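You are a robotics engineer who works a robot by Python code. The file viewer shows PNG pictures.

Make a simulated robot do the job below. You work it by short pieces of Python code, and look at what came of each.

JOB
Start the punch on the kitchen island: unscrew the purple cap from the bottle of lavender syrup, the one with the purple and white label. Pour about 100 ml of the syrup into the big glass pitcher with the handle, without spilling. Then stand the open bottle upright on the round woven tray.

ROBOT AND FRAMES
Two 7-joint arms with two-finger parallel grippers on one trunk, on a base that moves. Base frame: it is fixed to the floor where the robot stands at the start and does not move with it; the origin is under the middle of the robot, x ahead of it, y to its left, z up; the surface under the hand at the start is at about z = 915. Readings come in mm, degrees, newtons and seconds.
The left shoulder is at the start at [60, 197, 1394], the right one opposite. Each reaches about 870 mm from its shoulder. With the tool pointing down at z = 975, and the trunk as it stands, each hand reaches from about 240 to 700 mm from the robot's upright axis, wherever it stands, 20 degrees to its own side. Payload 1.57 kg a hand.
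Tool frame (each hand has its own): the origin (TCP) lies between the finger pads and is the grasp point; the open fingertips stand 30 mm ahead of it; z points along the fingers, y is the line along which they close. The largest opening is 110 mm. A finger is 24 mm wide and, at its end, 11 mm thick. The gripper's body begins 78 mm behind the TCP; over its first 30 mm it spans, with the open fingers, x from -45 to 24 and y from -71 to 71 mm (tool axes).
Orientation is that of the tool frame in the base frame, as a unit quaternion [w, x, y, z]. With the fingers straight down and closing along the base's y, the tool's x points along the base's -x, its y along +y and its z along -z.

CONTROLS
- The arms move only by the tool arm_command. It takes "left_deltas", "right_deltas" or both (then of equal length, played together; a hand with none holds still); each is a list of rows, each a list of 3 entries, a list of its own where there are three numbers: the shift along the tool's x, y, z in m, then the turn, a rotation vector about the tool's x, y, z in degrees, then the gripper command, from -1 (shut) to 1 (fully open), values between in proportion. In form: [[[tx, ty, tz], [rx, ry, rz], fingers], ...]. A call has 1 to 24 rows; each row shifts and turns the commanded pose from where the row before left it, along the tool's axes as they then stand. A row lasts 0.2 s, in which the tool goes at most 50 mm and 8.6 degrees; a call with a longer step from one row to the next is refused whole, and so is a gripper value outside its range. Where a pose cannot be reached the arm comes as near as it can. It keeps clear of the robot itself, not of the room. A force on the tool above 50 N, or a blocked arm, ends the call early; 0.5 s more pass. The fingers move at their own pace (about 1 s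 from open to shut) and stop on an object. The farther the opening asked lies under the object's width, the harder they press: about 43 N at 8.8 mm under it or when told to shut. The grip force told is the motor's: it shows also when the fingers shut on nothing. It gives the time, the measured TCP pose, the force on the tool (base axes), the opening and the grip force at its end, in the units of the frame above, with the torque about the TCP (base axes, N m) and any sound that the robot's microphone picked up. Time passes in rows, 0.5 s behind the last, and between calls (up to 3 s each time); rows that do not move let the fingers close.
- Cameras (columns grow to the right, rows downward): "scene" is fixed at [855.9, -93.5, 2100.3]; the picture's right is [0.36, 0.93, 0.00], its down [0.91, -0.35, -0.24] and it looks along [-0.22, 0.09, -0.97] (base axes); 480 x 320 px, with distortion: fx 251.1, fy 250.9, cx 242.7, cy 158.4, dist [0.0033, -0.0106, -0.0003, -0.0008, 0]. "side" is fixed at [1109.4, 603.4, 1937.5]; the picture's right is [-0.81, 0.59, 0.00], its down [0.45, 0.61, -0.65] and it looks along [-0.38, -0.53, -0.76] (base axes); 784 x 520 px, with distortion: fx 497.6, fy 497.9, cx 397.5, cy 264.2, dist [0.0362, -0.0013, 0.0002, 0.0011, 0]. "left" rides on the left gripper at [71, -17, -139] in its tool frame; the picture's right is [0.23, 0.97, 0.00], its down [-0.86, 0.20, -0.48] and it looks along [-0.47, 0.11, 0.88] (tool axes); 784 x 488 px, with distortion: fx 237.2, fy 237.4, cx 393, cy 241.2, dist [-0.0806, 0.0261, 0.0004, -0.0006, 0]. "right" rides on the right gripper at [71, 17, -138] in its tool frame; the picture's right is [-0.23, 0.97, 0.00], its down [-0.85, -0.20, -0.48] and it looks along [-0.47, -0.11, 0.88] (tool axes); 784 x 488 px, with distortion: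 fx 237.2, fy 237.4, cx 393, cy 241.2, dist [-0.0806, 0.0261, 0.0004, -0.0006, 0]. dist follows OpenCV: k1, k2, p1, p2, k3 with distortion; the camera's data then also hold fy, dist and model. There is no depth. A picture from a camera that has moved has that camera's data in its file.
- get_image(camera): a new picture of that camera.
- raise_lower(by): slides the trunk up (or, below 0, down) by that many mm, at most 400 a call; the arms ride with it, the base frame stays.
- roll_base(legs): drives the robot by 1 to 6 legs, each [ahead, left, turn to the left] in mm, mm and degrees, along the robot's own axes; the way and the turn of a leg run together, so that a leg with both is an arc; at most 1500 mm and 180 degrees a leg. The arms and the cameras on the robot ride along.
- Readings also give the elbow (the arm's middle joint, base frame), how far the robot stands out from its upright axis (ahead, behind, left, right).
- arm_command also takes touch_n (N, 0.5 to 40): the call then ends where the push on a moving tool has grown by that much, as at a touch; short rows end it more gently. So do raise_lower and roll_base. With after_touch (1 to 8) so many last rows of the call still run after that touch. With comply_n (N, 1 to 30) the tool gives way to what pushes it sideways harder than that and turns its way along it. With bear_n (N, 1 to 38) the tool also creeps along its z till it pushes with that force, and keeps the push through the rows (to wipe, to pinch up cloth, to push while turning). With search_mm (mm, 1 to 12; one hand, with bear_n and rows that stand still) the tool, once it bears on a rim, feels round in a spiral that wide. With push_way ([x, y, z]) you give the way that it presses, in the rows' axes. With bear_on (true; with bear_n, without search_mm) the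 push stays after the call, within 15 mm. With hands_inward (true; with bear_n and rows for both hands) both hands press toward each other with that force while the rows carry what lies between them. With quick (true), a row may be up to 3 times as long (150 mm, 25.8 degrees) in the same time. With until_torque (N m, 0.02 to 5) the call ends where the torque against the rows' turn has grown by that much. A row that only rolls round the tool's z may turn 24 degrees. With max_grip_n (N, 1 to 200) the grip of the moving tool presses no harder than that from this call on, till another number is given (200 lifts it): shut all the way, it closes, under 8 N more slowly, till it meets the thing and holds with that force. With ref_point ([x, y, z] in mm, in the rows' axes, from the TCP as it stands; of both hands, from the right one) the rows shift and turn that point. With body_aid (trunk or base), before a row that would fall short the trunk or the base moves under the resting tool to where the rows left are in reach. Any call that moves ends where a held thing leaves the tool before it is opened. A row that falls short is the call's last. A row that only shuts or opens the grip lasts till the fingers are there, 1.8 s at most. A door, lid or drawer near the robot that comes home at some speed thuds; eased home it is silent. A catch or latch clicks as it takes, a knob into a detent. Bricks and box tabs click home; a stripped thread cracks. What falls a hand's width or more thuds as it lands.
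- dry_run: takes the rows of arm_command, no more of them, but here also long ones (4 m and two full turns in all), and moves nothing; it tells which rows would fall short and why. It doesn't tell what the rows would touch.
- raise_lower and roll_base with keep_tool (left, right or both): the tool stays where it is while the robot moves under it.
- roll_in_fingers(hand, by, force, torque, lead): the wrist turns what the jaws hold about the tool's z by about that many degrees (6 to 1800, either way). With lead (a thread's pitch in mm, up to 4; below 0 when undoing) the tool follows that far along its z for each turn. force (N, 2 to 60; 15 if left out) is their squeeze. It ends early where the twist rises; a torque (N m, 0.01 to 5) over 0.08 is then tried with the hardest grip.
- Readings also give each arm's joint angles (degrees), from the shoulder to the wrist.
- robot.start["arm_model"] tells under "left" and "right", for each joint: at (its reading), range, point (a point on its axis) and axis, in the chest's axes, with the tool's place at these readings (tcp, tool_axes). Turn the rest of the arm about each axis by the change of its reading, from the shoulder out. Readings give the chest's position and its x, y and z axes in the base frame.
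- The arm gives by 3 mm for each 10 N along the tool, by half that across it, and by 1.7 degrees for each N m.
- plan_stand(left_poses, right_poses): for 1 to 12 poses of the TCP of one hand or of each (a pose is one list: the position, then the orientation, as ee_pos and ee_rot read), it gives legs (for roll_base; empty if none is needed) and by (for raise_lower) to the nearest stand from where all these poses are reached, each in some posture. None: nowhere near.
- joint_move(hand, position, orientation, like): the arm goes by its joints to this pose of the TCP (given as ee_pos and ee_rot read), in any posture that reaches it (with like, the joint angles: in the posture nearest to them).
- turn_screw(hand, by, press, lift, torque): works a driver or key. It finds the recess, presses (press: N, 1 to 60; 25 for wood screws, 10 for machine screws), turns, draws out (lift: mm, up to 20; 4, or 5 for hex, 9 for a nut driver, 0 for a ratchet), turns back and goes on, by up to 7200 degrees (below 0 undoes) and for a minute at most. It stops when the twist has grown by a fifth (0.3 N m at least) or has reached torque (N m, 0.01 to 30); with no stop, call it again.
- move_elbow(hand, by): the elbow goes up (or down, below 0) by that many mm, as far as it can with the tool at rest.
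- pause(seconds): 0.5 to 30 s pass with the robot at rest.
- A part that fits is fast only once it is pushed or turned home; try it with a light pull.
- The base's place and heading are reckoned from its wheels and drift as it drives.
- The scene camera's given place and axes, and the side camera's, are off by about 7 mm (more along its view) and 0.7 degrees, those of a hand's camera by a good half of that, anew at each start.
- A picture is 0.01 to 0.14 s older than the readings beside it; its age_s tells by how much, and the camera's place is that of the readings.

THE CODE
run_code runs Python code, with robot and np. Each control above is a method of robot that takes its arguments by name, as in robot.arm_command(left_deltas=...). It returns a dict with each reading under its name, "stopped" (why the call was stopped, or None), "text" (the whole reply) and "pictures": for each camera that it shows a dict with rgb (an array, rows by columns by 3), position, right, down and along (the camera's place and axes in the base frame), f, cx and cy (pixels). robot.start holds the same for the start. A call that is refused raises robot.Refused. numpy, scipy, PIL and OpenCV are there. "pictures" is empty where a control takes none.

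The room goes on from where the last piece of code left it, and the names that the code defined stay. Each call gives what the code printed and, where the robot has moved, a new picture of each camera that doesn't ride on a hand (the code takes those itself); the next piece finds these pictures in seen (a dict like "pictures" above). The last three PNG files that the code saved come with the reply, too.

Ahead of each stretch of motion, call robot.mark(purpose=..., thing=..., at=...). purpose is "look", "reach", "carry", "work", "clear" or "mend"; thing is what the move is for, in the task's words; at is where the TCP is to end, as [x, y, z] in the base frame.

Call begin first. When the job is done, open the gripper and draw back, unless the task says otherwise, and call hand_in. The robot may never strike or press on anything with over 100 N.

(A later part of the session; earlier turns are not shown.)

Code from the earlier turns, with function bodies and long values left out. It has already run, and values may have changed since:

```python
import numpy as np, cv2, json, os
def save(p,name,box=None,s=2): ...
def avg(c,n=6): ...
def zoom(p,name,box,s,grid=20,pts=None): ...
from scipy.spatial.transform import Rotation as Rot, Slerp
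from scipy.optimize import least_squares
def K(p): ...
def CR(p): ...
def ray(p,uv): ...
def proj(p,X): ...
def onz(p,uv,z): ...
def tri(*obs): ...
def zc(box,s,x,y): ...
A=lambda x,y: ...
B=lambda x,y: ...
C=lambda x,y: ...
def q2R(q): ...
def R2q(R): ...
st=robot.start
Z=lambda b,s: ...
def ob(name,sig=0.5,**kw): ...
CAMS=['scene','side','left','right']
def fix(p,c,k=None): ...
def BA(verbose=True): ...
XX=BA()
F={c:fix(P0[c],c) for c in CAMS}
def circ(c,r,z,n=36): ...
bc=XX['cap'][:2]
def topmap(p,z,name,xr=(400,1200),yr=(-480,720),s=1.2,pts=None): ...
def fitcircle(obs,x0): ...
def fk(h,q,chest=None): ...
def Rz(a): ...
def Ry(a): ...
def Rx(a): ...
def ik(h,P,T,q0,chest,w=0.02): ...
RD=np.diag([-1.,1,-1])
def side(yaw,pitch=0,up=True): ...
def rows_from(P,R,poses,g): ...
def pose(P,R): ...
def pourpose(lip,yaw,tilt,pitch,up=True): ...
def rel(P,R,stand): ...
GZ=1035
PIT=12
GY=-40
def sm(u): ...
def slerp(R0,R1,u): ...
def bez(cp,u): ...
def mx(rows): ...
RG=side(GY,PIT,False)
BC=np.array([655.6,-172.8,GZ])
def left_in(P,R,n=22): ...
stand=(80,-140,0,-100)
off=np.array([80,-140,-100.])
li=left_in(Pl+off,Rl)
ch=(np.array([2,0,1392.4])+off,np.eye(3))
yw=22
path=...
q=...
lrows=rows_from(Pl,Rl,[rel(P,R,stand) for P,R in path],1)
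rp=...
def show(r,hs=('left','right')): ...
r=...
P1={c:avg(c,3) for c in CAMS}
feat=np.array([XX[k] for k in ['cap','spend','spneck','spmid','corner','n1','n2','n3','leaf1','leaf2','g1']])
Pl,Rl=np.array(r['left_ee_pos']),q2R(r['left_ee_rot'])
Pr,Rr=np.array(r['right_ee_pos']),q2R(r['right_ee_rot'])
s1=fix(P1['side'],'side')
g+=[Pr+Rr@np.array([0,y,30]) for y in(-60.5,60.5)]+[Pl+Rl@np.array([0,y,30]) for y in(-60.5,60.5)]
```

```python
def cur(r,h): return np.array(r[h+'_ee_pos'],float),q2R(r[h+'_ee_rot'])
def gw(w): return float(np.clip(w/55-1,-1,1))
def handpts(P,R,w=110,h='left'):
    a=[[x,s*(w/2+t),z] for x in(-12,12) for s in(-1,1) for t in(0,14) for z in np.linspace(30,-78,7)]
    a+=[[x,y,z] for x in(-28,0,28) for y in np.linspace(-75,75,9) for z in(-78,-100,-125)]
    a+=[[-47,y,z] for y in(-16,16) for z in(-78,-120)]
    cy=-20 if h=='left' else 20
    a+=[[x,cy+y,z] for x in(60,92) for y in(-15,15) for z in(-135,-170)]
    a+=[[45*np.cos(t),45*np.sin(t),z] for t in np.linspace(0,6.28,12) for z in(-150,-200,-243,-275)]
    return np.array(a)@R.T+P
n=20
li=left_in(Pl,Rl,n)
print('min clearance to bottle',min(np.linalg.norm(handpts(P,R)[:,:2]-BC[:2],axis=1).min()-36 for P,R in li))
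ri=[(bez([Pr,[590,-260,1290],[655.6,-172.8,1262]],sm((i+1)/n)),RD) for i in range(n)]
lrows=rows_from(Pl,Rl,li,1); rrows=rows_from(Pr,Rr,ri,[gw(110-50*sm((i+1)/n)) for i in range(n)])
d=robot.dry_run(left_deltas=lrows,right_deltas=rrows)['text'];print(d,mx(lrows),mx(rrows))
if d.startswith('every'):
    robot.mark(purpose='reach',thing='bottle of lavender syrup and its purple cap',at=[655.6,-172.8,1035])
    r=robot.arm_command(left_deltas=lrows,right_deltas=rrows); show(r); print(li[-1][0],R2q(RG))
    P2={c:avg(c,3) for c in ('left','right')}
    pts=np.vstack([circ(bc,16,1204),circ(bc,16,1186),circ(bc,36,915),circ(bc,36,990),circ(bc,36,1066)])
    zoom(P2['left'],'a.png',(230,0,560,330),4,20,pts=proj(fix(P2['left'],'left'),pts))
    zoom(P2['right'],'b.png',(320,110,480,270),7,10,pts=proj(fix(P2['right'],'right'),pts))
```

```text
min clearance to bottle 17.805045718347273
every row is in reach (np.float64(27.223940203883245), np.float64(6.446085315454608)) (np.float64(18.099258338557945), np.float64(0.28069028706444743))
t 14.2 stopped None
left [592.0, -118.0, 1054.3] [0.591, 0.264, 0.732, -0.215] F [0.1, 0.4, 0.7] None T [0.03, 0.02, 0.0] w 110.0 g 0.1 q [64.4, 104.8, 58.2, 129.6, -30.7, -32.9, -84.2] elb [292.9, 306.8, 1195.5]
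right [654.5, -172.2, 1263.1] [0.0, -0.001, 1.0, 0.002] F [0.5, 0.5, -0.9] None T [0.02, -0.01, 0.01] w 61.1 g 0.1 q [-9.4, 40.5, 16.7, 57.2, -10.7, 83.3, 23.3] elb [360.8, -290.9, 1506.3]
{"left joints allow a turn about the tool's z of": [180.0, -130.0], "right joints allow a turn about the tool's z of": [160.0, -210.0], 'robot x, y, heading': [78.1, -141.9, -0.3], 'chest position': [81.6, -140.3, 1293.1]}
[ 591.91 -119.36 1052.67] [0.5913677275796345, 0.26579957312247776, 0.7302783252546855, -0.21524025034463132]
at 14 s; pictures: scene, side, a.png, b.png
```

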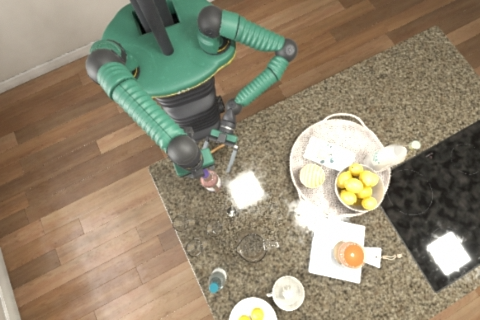

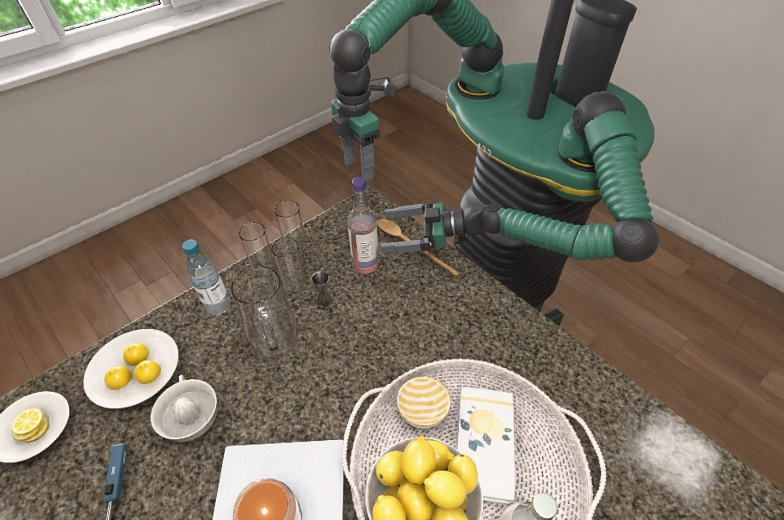

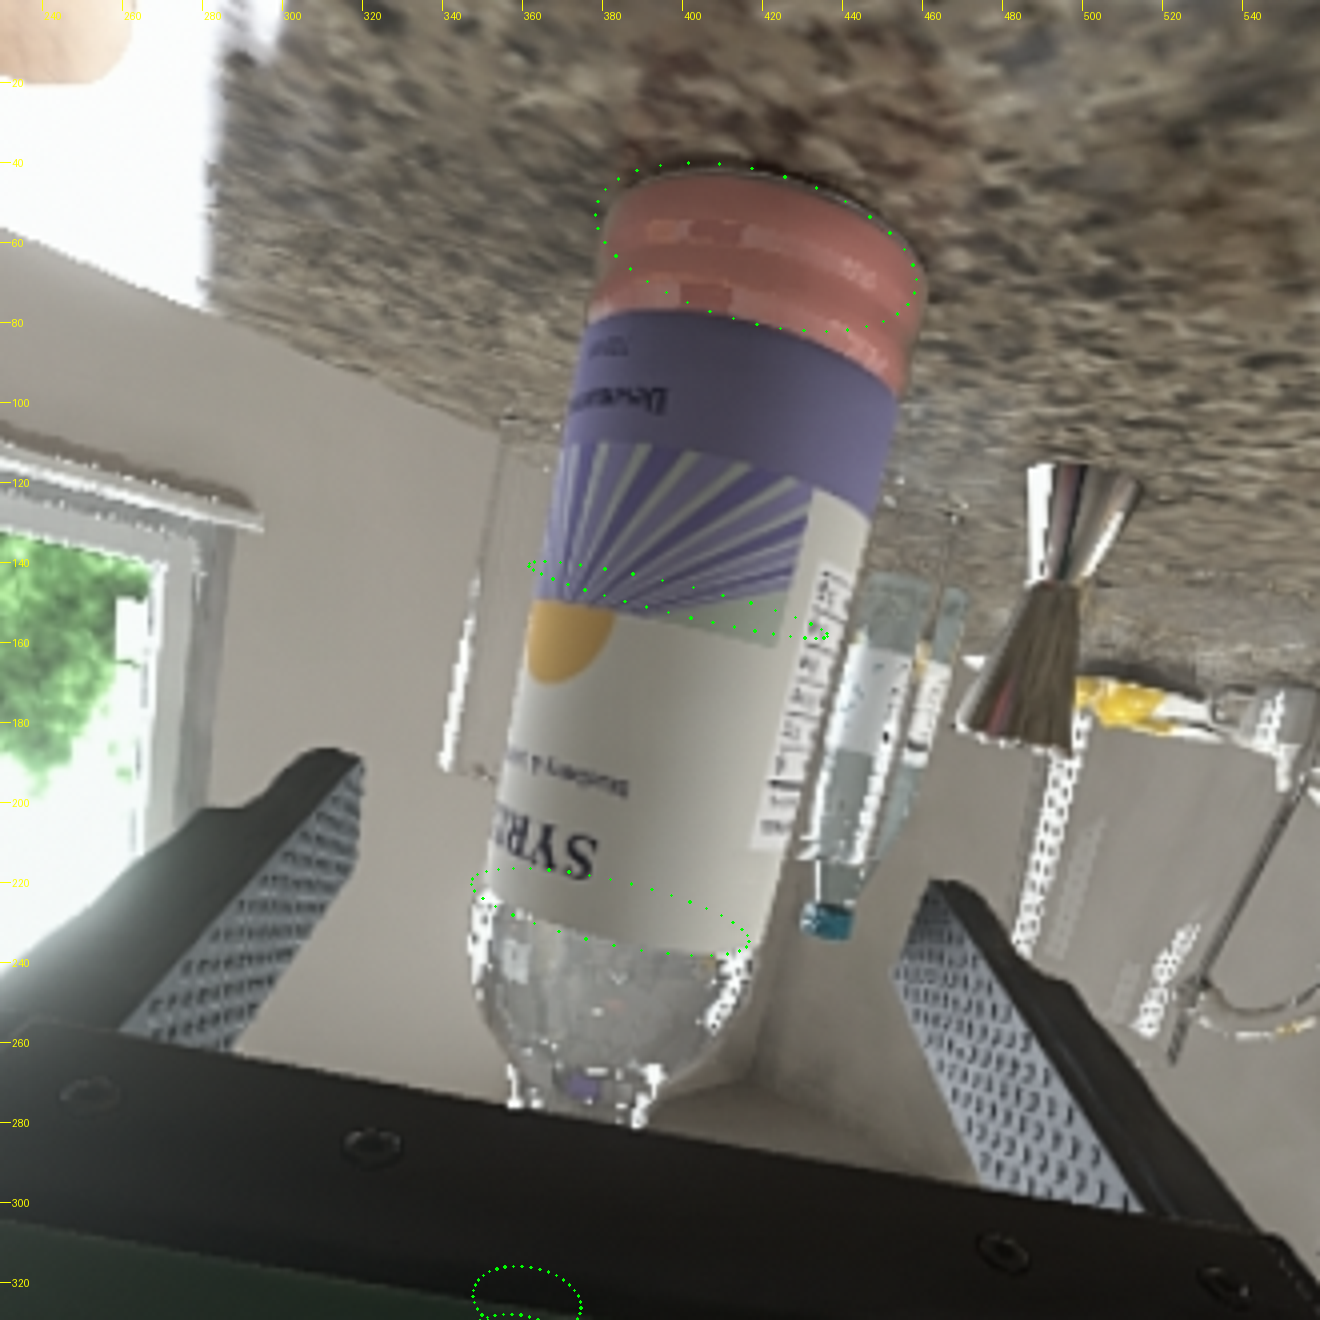

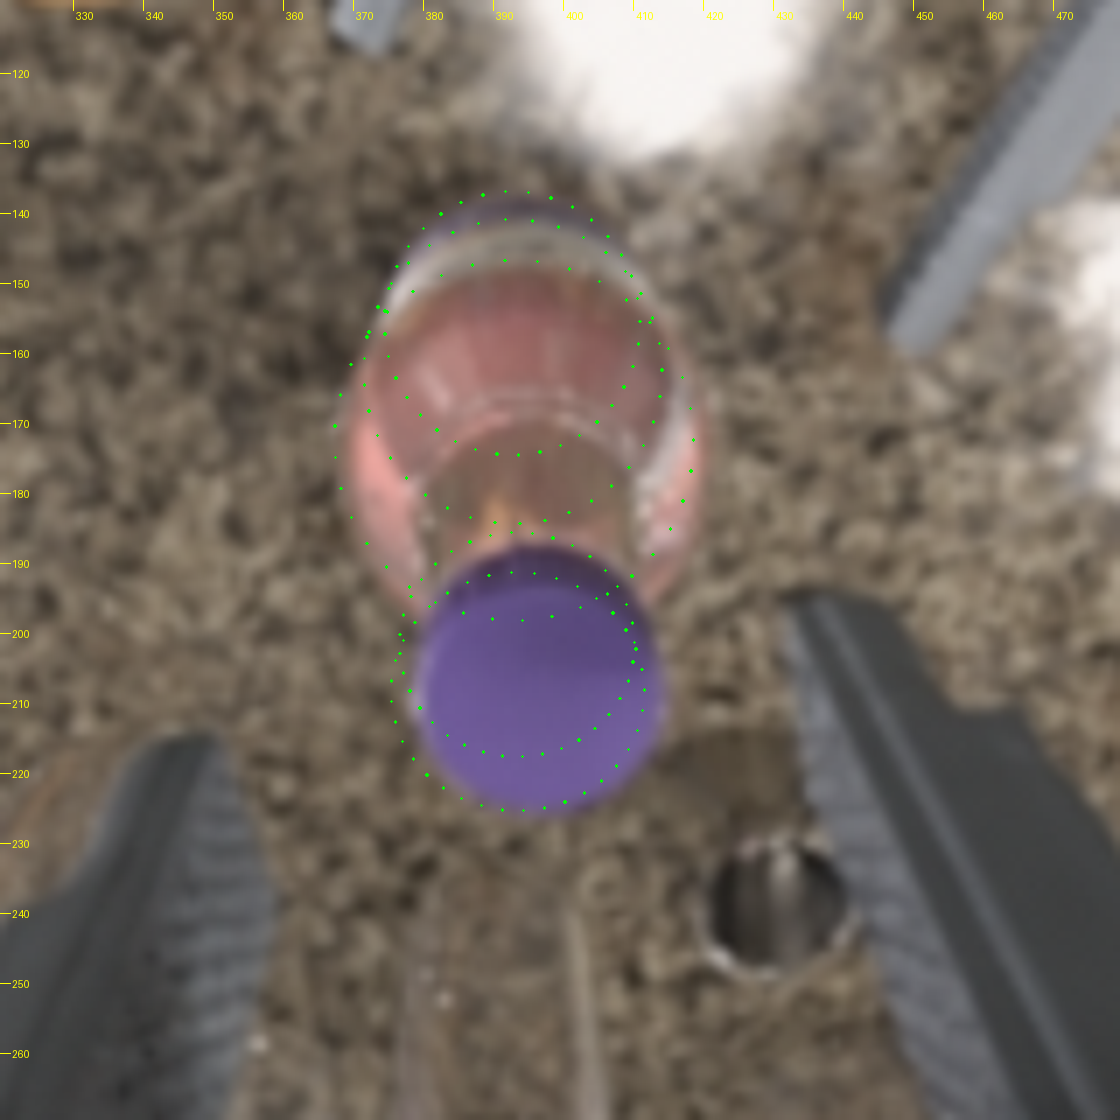

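```python
l2,r2=fix(P2['left'],'left'),fix(P2['right'],'right'); rr2=r
La=Z((230,0),4);Rb=Z((320,110),7)
print('cap top',onz(r2,Rb(540,693),1204),tri((r2,Rb(540,693)),(F['side'],A(351,147))))
print('cap d',np.linalg.norm(onz(r2,Rb(414,693),1204)-onz(r2,Rb(666,693),1204)))
def tang(p,uv,c):
    o,d=ray(p,uv);t=((np.array(c)-o[:2])@d[:2])/(d[:2]@d[:2]);X=o+t*d
    return np.linalg.norm(X[:2]-c),X[2]
sil=[(584,322),(570,400),(553,500),(534,600),(516,700),(501,800),(490,880),(899,400),(872,510),(846,620),(820,720),(795,820),(765,930)]
so=least_squares(lambda x:[tang(l2,La(*u),x[:2])[0]-x[2] for u in sil]+[tang(r2,Rb(*u),x[:2])[0]-x[2] for u in [(345,412),(700,400)]]+[(x[0]-656)*.5,(x[1]+171.5)*.5],[655,-172,36]);print(so.x,so.fun)
for u in [(468,935),(474,990),(485,1030),(507,1065),(508,1100),(750,990),(733,1030),(700,1062),(665,1088),(650,1120)]: print(u,np.array(tang(l2,La(*u),so.x[:2])))
for u in [(309,260),(308,320),(303,375),(280,420),(258,470),(251,520),(412,255),(423,320),(440,380),(475,415),(502,465),(515,520)]: print('side',u,np.array(tang(F['side'],A(*u),bc)))
# finger midpoint as a check of the hand cameras
for h,p,f,w in [('left',l2,La,110),('right',r2,Rb,61)]:
    P,R=cur(r,h); print(h,proj(p,[P+R@np.array([x,s*w/2,30]) for s in(-1,1) for x in (12,-12)]))
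print([La(*u) for u in[(362,762),(360,850),(930,881),(893,968)]],[Rb(*u) for u in[(216,735),(275,915),(783,598),(806,785)]])
save(P2['left'],'a.png');save(P2['right'],'b.png')
```

```text
cap top [ 655.94 -170.01 1204.  ] (array([ 656.4 , -170.63, 1204.8 ]), array([0.96, 0.96]))
cap d 31.863684452187023
[ 658.   -170.95   36.12] [ 0.84  0.64  0.18  0.21  0.06 -0.73 -1.58 -0.44 -0.21  0.28  0.25  0.5   0.23  0.26 -0.49  1.    0.28]
(468, 935) [  37.53 1079.87]
(474, 990) [  33.6  1094.35]
(485, 1030) [  28.96 1105.03]
(507, 1065) [  21.55 1114.12]
(508, 1100) [  19.5  1124.27]
(750, 990) [  36.56 1078.07]
(733, 1030) [  34.96 1089.75]
(700, 1062) [  28.71 1100.99]
(665, 1088) [  21.36 1110.98]
(650, 1120) [  19.49 1121.22]
side (309, 260) [  13.62 1167.1 ]
side (308, 320) [  15.29 1146.57]
side (303, 375) [  17.94 1127.4 ]
side (280, 420) [  25.22 1112.09]
side (258, 470) [  32.51 1094.73]
side (251, 520) [  35.86 1076.38]
side (412, 255) [  13.24 1166.44]
side (423, 320) [  15.01 1143.82]
side (440, 380) [  18.53 1122.24]
side (475, 415) [  27.41 1109.07]
side (502, 465) [  34.06 1090.28]
side (515, 520) [  36.93 1069.27]
left [[320.63 191.45]
 [318.06 220.47]
 [460.81 221.52]
 [450.73 247.2 ]]
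right [[352.   215.06]
 [360.92 241.81]
 [430.9  197.99]
 [435.49 226.65]]
[(320.0, 190.0), (319.5, 212.0), (462.0, 219.75), (452.75, 241.5)] [(350.35714285714283, 214.5), (358.7857142857143, 240.21428571428572), (431.3571428571429, 194.92857142857144), (434.6428571428571, 221.64285714285714)]
at 14 s; pictures: a.png, b.png
```

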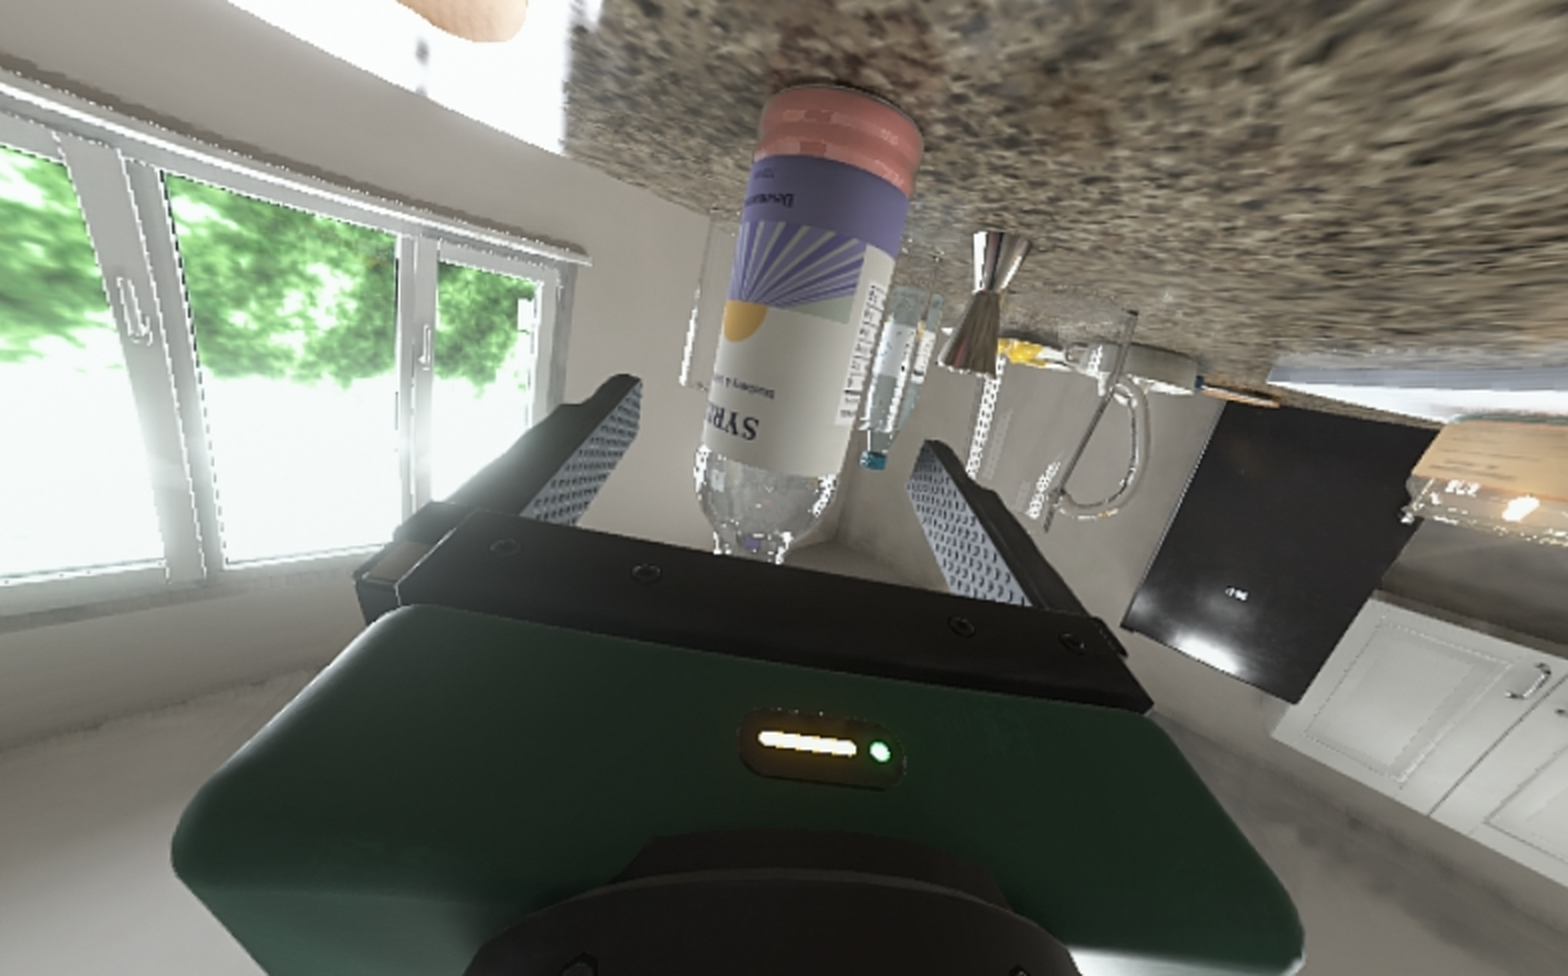

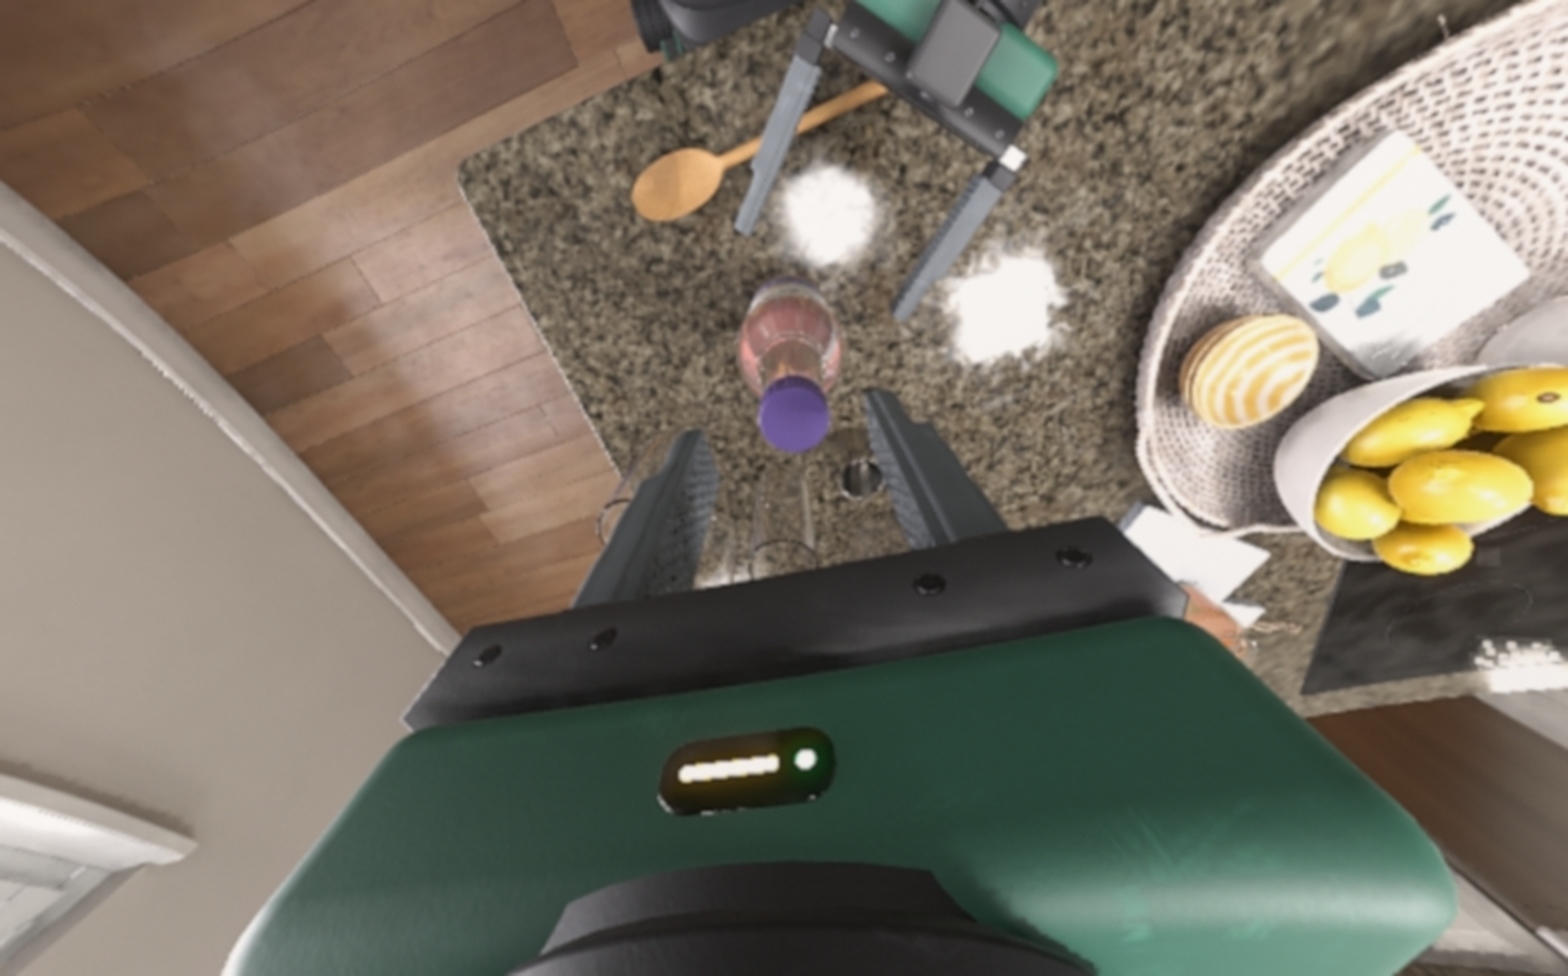

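```python
BC=np.array([657.6,-171.0,GZ])
def line(P0_,R0_,P1_,R1_,n): return [(P0_+(np.array(P1_,float)-P0_)*sm((i+1)/n),slerp(R0_,R1_,sm((i+1)/n))) for i in range(n)]
Pl,Rl=cur(r,'left')
ps=line(Pl,Rl,BC,RG,7)
g=[1,1,1,gw(106),gw(98),gw(90),gw(84)]
robot.mark(purpose='reach',thing='bottle of lavender syrup',at=list(map(float,BC)))
r=robot.arm_command(left_deltas=rows_from(Pl,Rl,ps+[ps[-1]]*3,g+[gw(76),-1,-1])); show(r)
P3={c:avg(c,3) for c in ('left','right')}
r3=fix(P3['right'],'right')
pts=np.vstack([circ([656,-170],16,1204),circ([656,-170],16,1186)])
zoom(P3['right'],'b.png',(320,110,480,270),7,10,pts=proj(r3,pts))
save(P3['left'],'a.png')
```

```text
t 16.8 stopped None
left [657.2, -172.2, 1035.5] [0.591, 0.268, 0.729, -0.217] F [-0.2, 0.5, 0.0] [0.34, 0.31, 0.34] T [-0.1, -0.03, 0.01] w 73.6 g 42.7 q [49.7, 109.6, 65.0, 113.5, -28.1, -30.8, -83.7] elb [348.6, 251.6, 1174.8]
right [654.9, -172.5, 1263.2] [0.0, -0.001, 1.0, 0.002] F [-0.6, 0.5, 0.3] [0.3, -0.01, 0.04] T [-0.01, -0.01, 0.02] w 61.1 g 0.1 q [-9.5, 40.4, 16.7, 57.1, -10.7, 83.5, 23.3] elb [360.8, -290.9, 1506.3]
{"left joints allow a turn about the tool's z of": [180.0, -80.0], 'robot x, y, heading': [78.1, -141.9, -0.3], 'chest position': [82.8, -140.7, 1293.2]}
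at 17 s; pictures: scene, side, b.png, a.png
```

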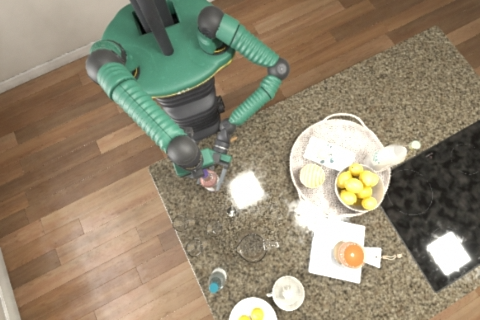

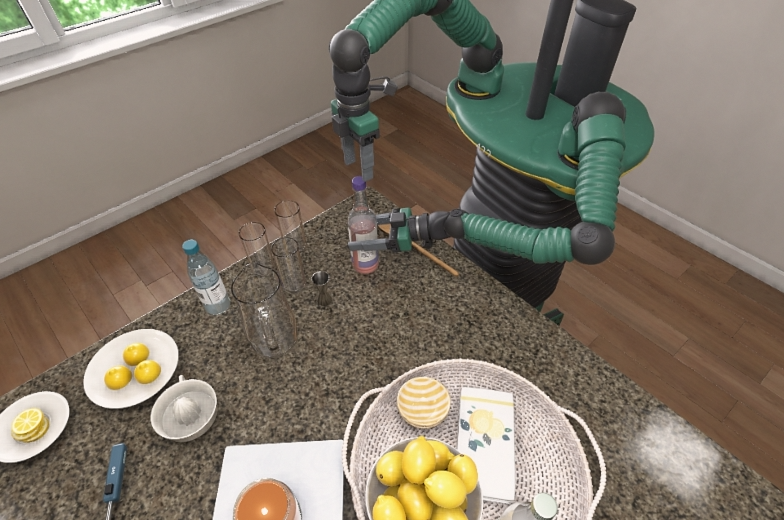

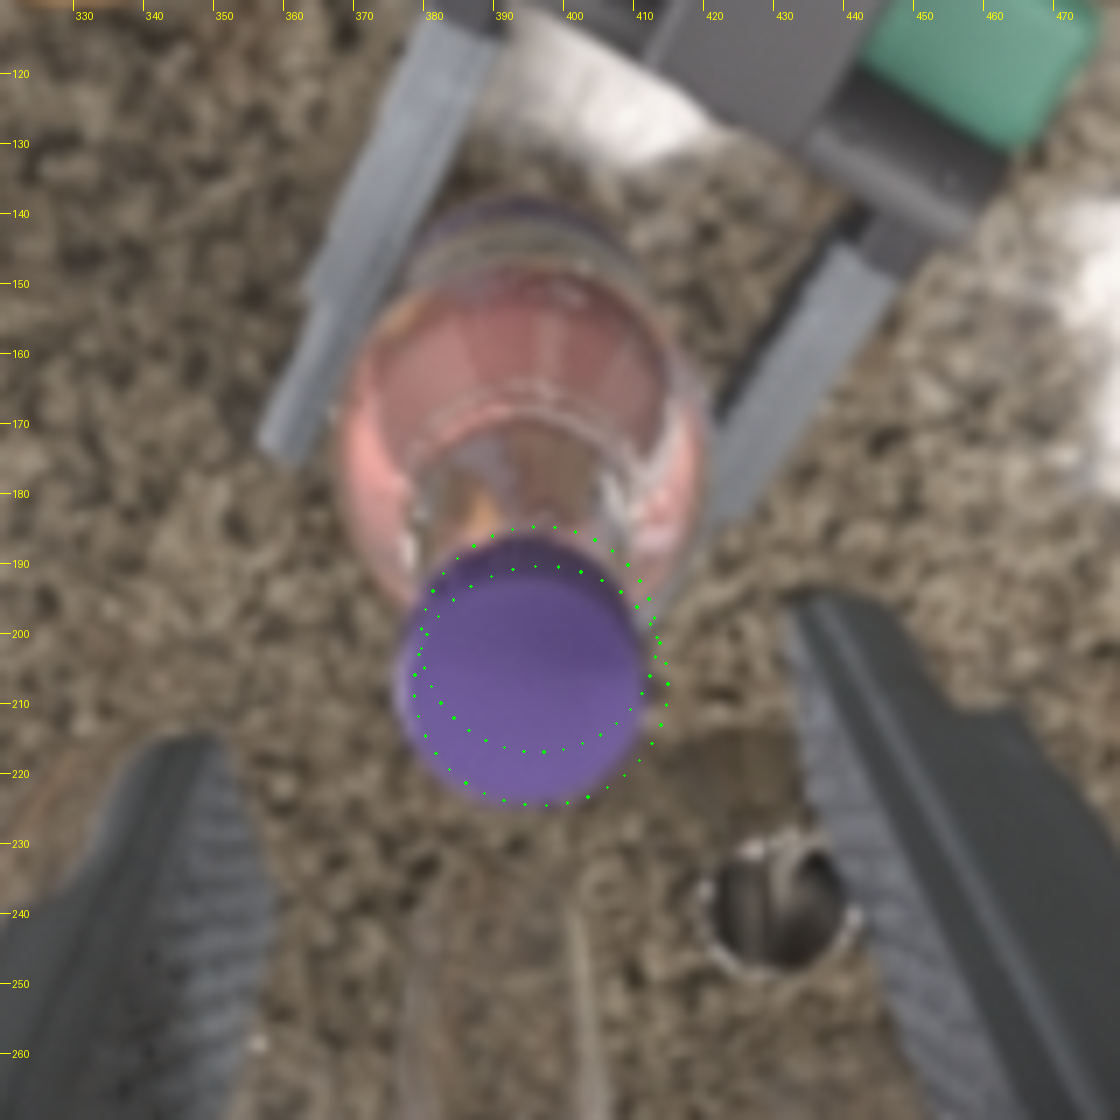

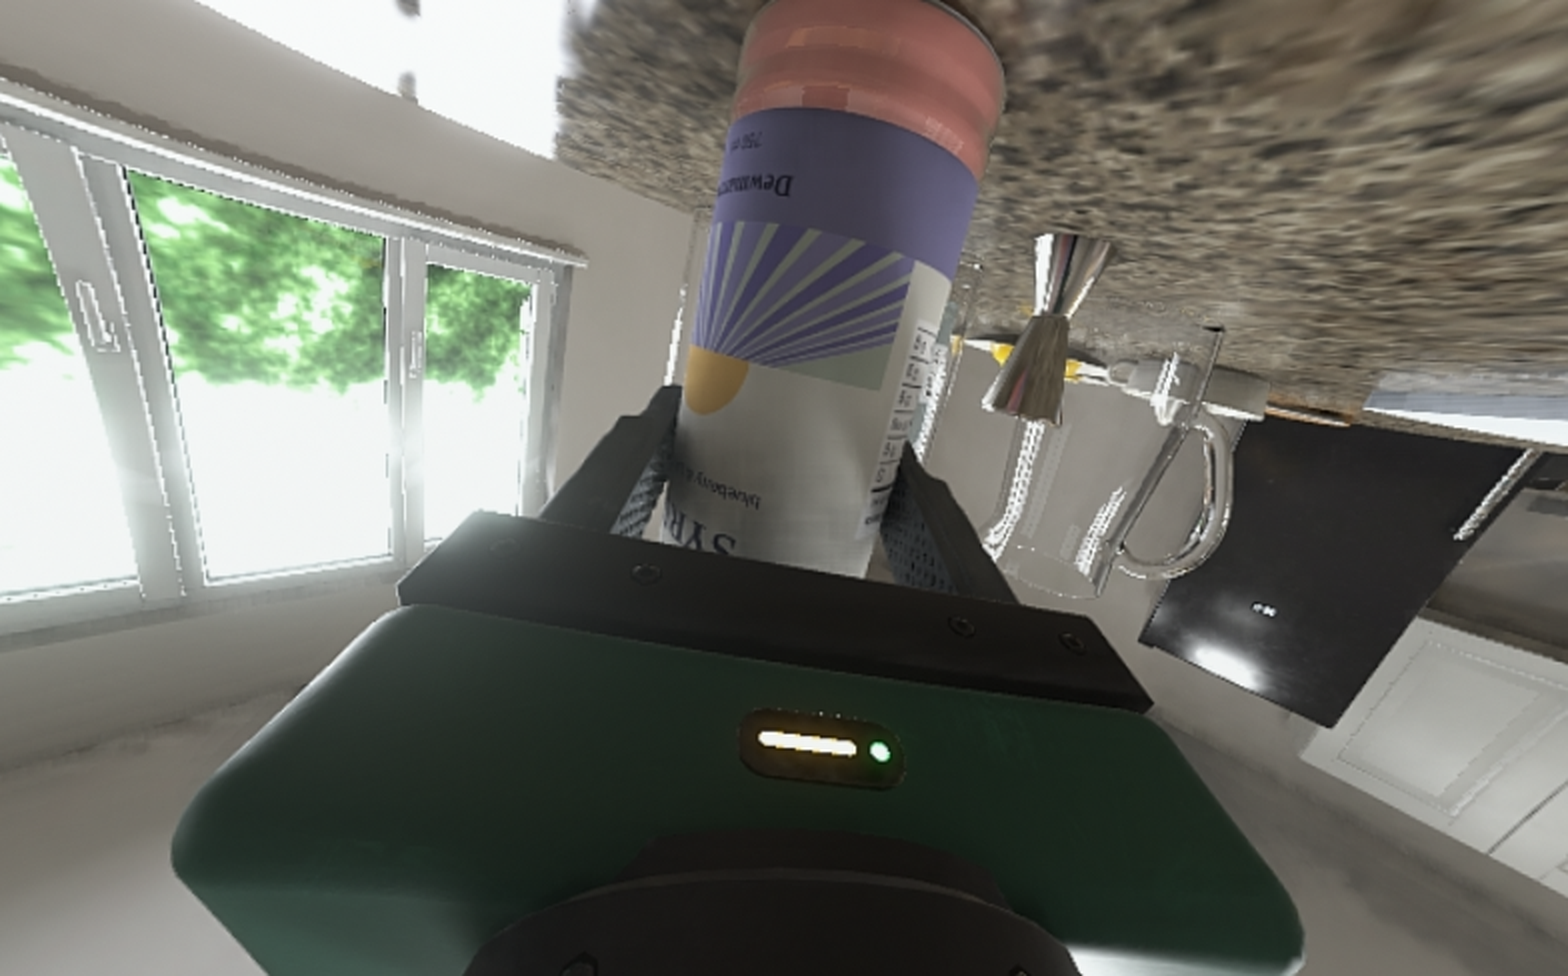

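```python
r_grasp=r
cp=onz(r3,Rb(521,686),1204.5);print(cp)
Pr,Rr=cur(r,'right')
tgt=np.array([cp[0]+0.7,cp[1],1218.0])
ps=line(Pr,Rr,tgt,RD,5)
robot.mark(purpose='reach',thing='purple cap',at=list(map(float,tgt)))
r=robot.arm_command(right_deltas=rows_from(Pr,Rr,ps,[gw(w) for w in(56,52,48,44,44)])); show(r)
P4={c:avg(c,3) for c in ('right','side')}
r4=fix(P4['right'],'right'); Pr,Rr=cur(r,'right')
pts=np.vstack([circ(Pr,16,1204.5)])
zoom(P4['right'],'b.png',(320,130,480,290),7,10,pts=proj(r4,pts))
zoom(P4['side'],'a.png',(320,140,420,285),8,10)
```

```text
[ 654.75 -172.34 1204.5 ]
t 18.1 stopped None
left [657.4, -172.2, 1035.5] [0.591, 0.267, 0.729, -0.217] F [-0.9, -0.1, -0.3] None T [-0.03, 0.1, -0.03] w 73.6 g 43.4 q [49.7, 109.5, 65.0, 113.5, -28.0, -30.8, -83.6] elb [352.1, 252.8, 1176.6]
right [654.1, -172.3, 1217.4] [-0.002, -0.001, 1.0, 0.0] F [0.3, 0.7, 0.2] None T [-0.01, -0.02, -0.02] w 44.2 g 0.0 q [-9.2, 41.9, 16.1, 63.1, -10.9, 76.5, 23.7] elb [365.9, -294.1, 1503.8]
{"right joints allow a turn about the tool's z of": [160.0, -210.0], 'robot x, y, heading': [78.1, -141.9, -0.3], 'chest position': [82.9, -140.9, 1293.2]}
at 18 s; pictures: scene, side, b.png, a.png
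```

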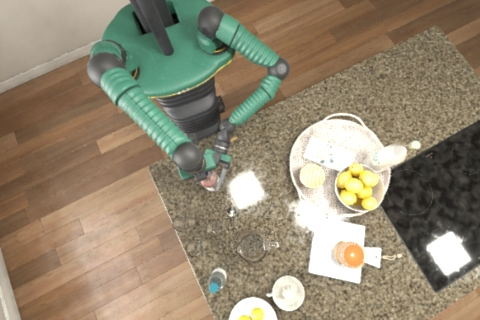

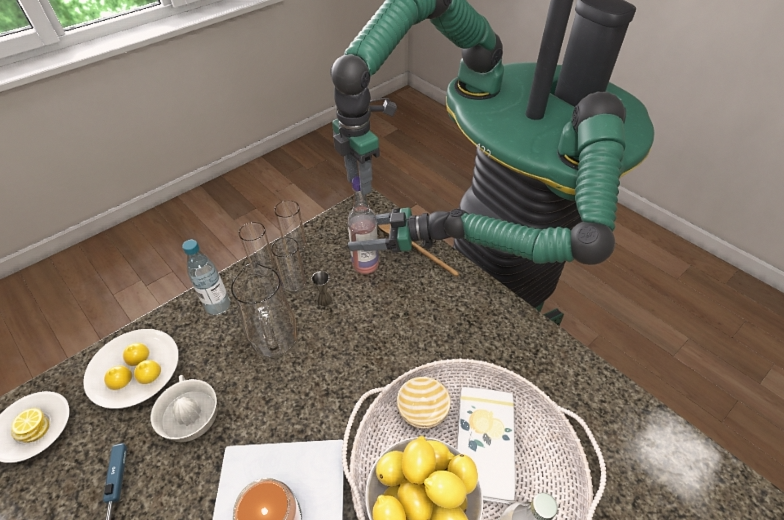

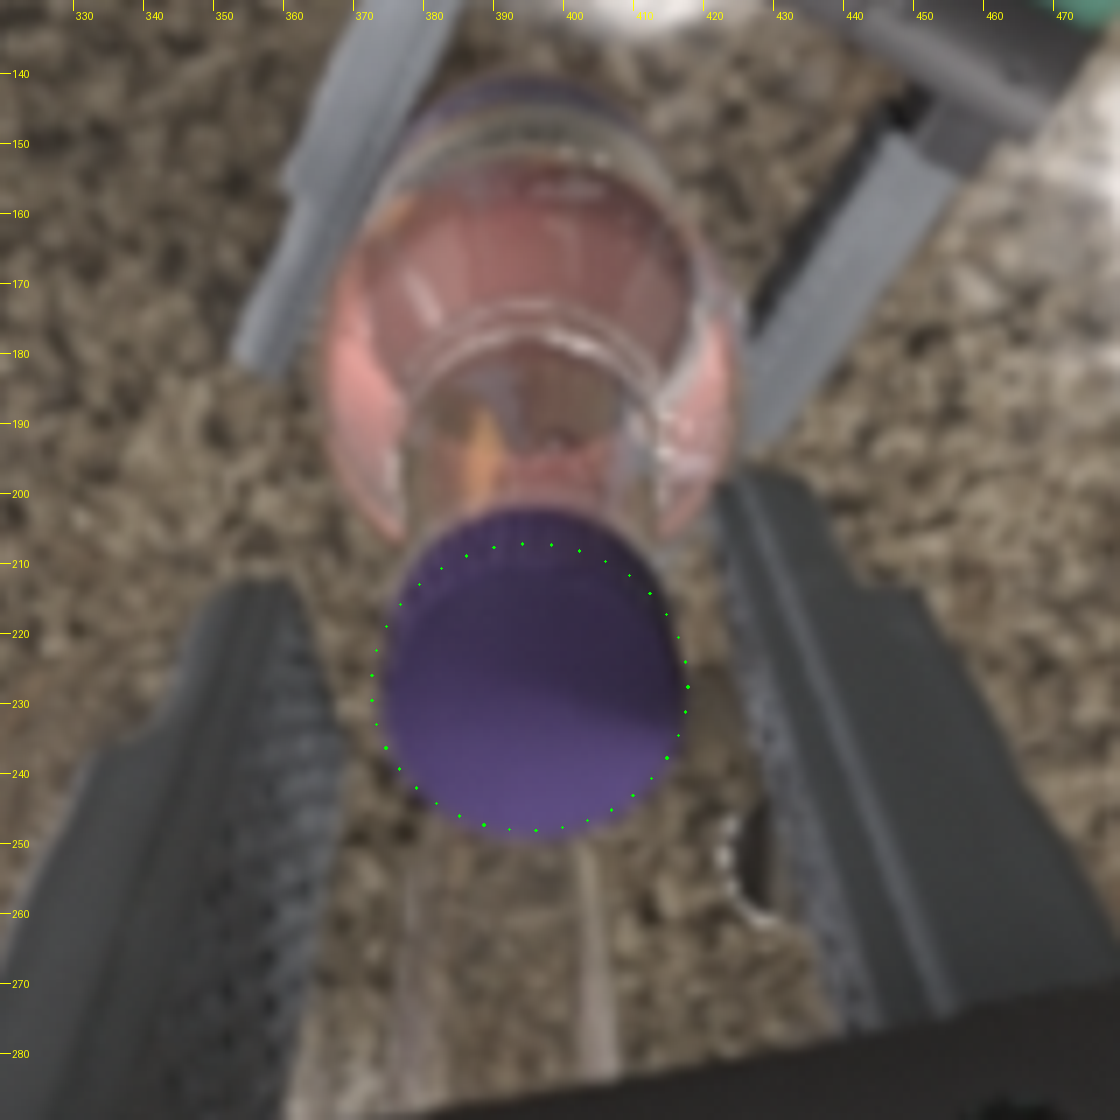

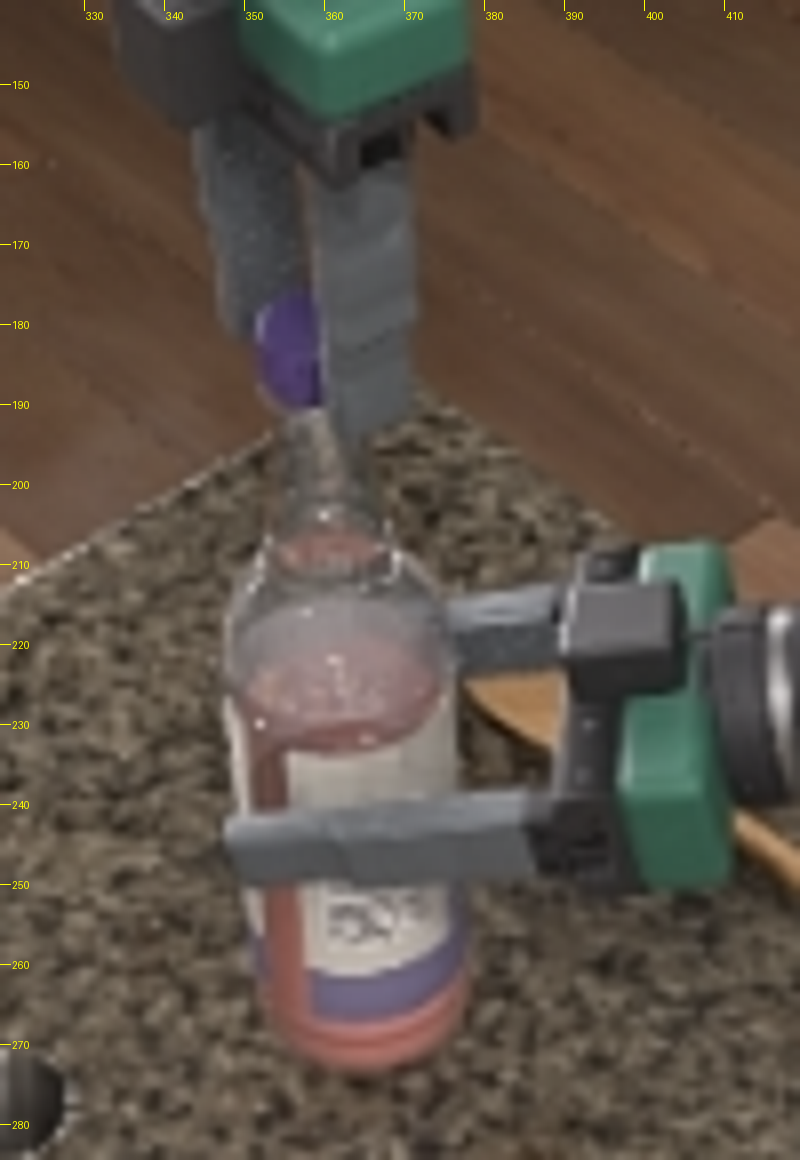

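```python
robot.mark(purpose='work',thing='purple cap',at=[654.5,-172.3,1222])
r=robot.roll_in_fingers(hand='right',by=-720,force=40,torque=2.0,lead=-3); print(r['text'])
P5={c:avg(c,2) for c in ('right','side','left')}
zoom(P5['right'],'b.png',(320,130,480,290),6,10)
zoom(P5['side'],'a.png',(320,140,420,285),7,10)
save(P5['left'],'c.png',s=1.3)
```

```text
clock: 42.7
left_ee_pos: [657.4, -172.4, 1035.4]
left_ee_rot: [0.591, 0.267, 0.729, -0.217]
left_contact_force: [0.5, 0.5, -0.5]
left_mean force: [0.02, 0.14, 0.44]
left_wrist_torque: [-0.06, 0.05, 0.01]
left_width: 73.6
left_grip_force: 43.5
left_joint angles: [49.6, 109.5, 65.0, 113.5, -28.0, -30.9, -83.7]
left_elbow: [351.3, 253.5, 1179.4]
right_ee_pos: [655.3, -172.4, 1225.7]
right_ee_rot: [-0.01, 1.0, 0.003, 0.006]
right_contact_force: [-0.5, -1.0, -0.3]
right_mean force: [0.63, -0.1, -2.02]
right_wrist_torque: [-0.03, -0.02, 0.0]
right_width: 46.0
right_grip_force: 0.1
right_joint angles: [3.1, 44.9, 39.5, 64.0, -26.7, 78.4, -148.0]
right_elbow: [380.2, -329.7, 1494.8]
trunk travel left (down, up): [-789.0, 201.0]
robot x, y, heading: [78.1, -141.9, -0.3]
stands out: [671.0, 321.0, 460.0, 303.0]
chest position: [82.9, -140.8, 1293.3]
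chest axes: [[1.0, -0.0022, -0.003], [0.0022, 1.0, -0.0008], [0.003, 0.0008, 1.0]]
fingers rolled: -720.0
strokes: 5
at 43 s; pictures: scene, side, b.png, a.png, c.png
```

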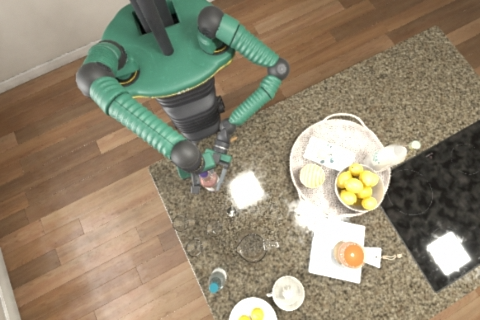

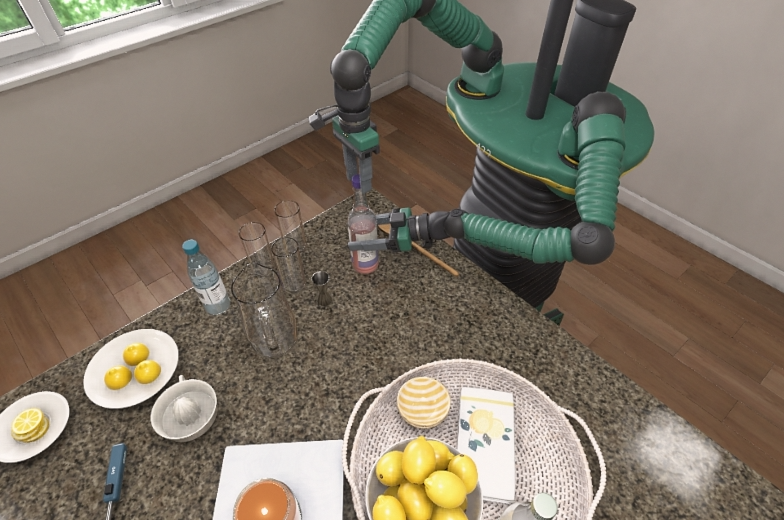

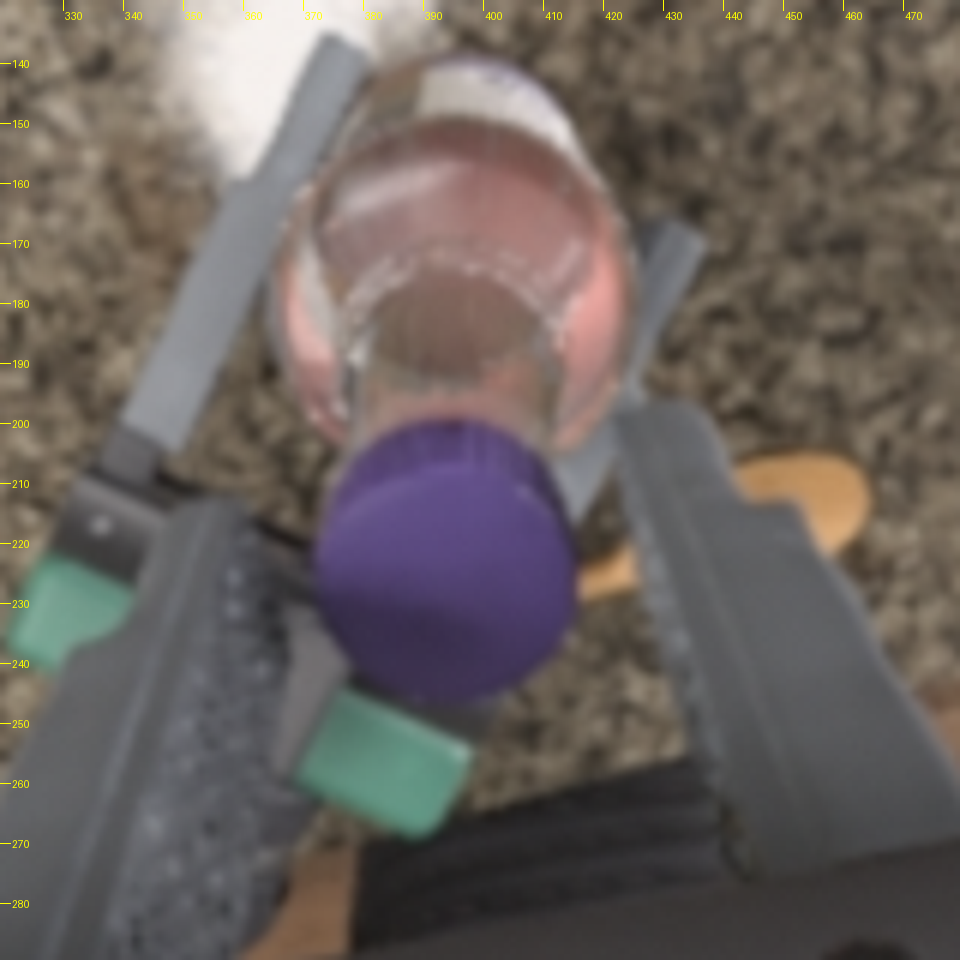

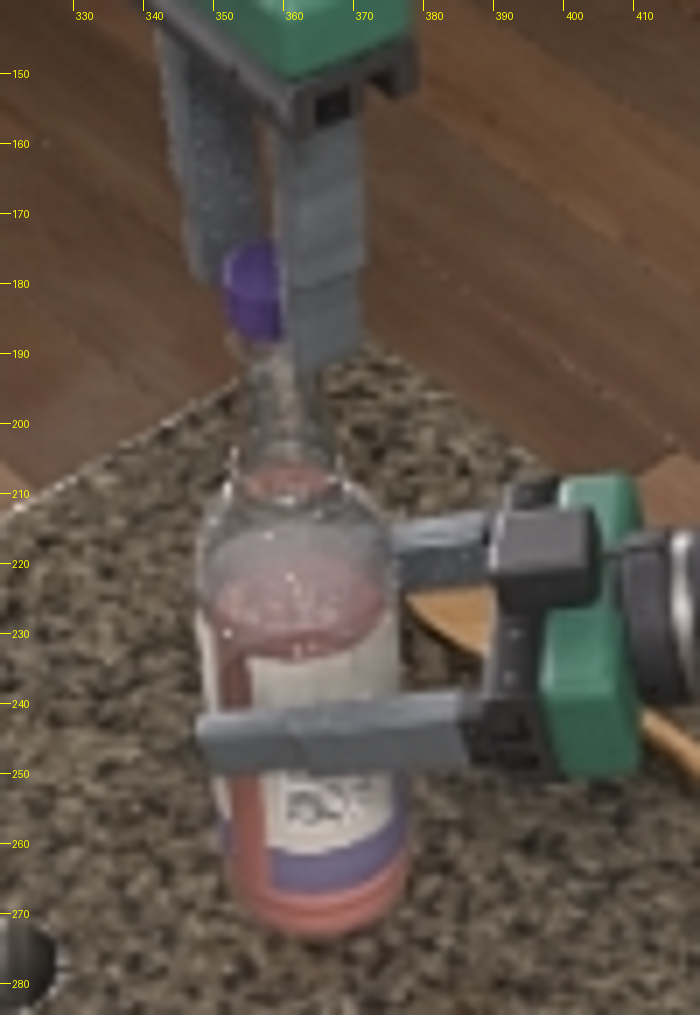

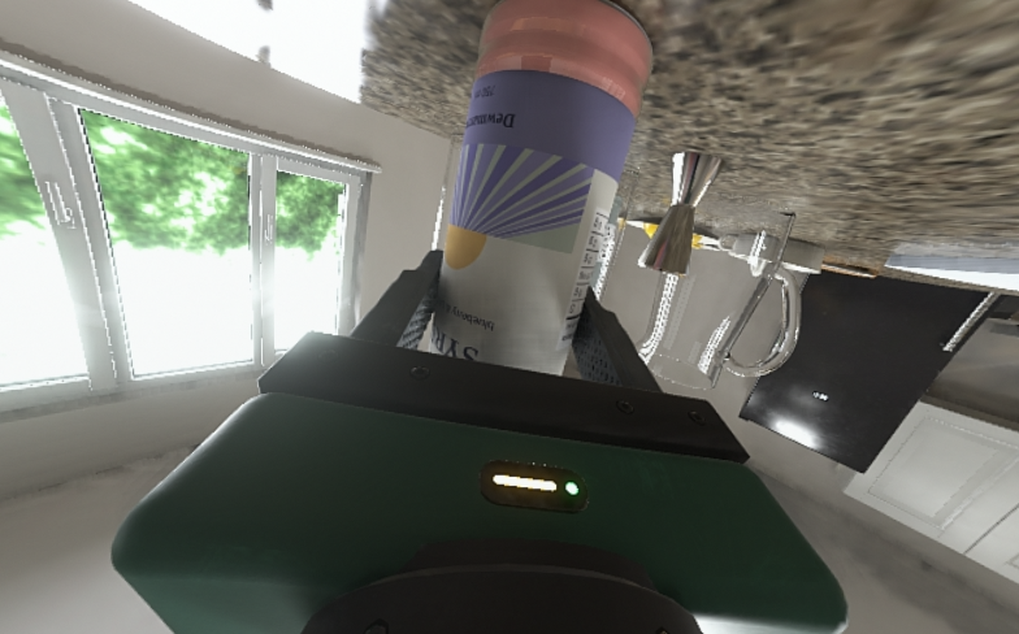

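```python
robot.mark(purpose='work',thing='purple cap',at=[655.3,-172.4,1232])
r=robot.roll_in_fingers(hand='right',by=-540,force=25,torque=1.0,lead=-3); print(r['text'])
P5={c:avg(c,2) for c in ('right','side')}
zoom(P5['right'],'b.png',(320,130,480,290),6,10)
zoom(P5['side'],'a.png',(320,140,420,285),7,10)
```

```text
clock: 53.9
left_ee_pos: [657.2, -172.7, 1035.4]
left_ee_rot: [0.591, 0.267, 0.73, -0.216]
left_contact_force: [-0.1, 0.1, 1.0]
left_wrist_torque: [-0.06, 0.07, 0.0]
left_width: 73.6
left_grip_force: 43.3
left_joint angles: [49.6, 109.5, 65.0, 113.5, -27.9, -30.8, -83.6]
left_elbow: [350.7, 253.0, 1176.8]
right_ee_pos: [655.0, -173.6, 1230.6]
right_ee_rot: [-0.008, 0.996, 0.091, 0.008]
right_contact_force: [0.1, -0.7, -0.2]
right_wrist_torque: [0.01, 0.05, -0.01]
right_width: 30.3
right_grip_force: 23.6
right_joint angles: [3.4, 44.5, 40.2, 63.8, -26.9, 79.0, -158.0]
right_elbow: [376.2, -330.4, 1494.9]
trunk travel left (down, up): [-789.0, 201.0]
robot x, y, heading: [78.1, -141.9, -0.3]
stands out: [671.0, 321.0, 460.0, 303.0]
chest position: [82.8, -141.1, 1293.2]
chest axes: [[1.0, -0.0022, -0.003], [0.0022, 1.0, -0.0006], [0.003, 0.0006, 1.0]]
fingers rolled: -190.0
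strokes: 2
stopped: it has come off its thread and is still held
at 54 s; pictures: scene, side, b.png, a.png
```

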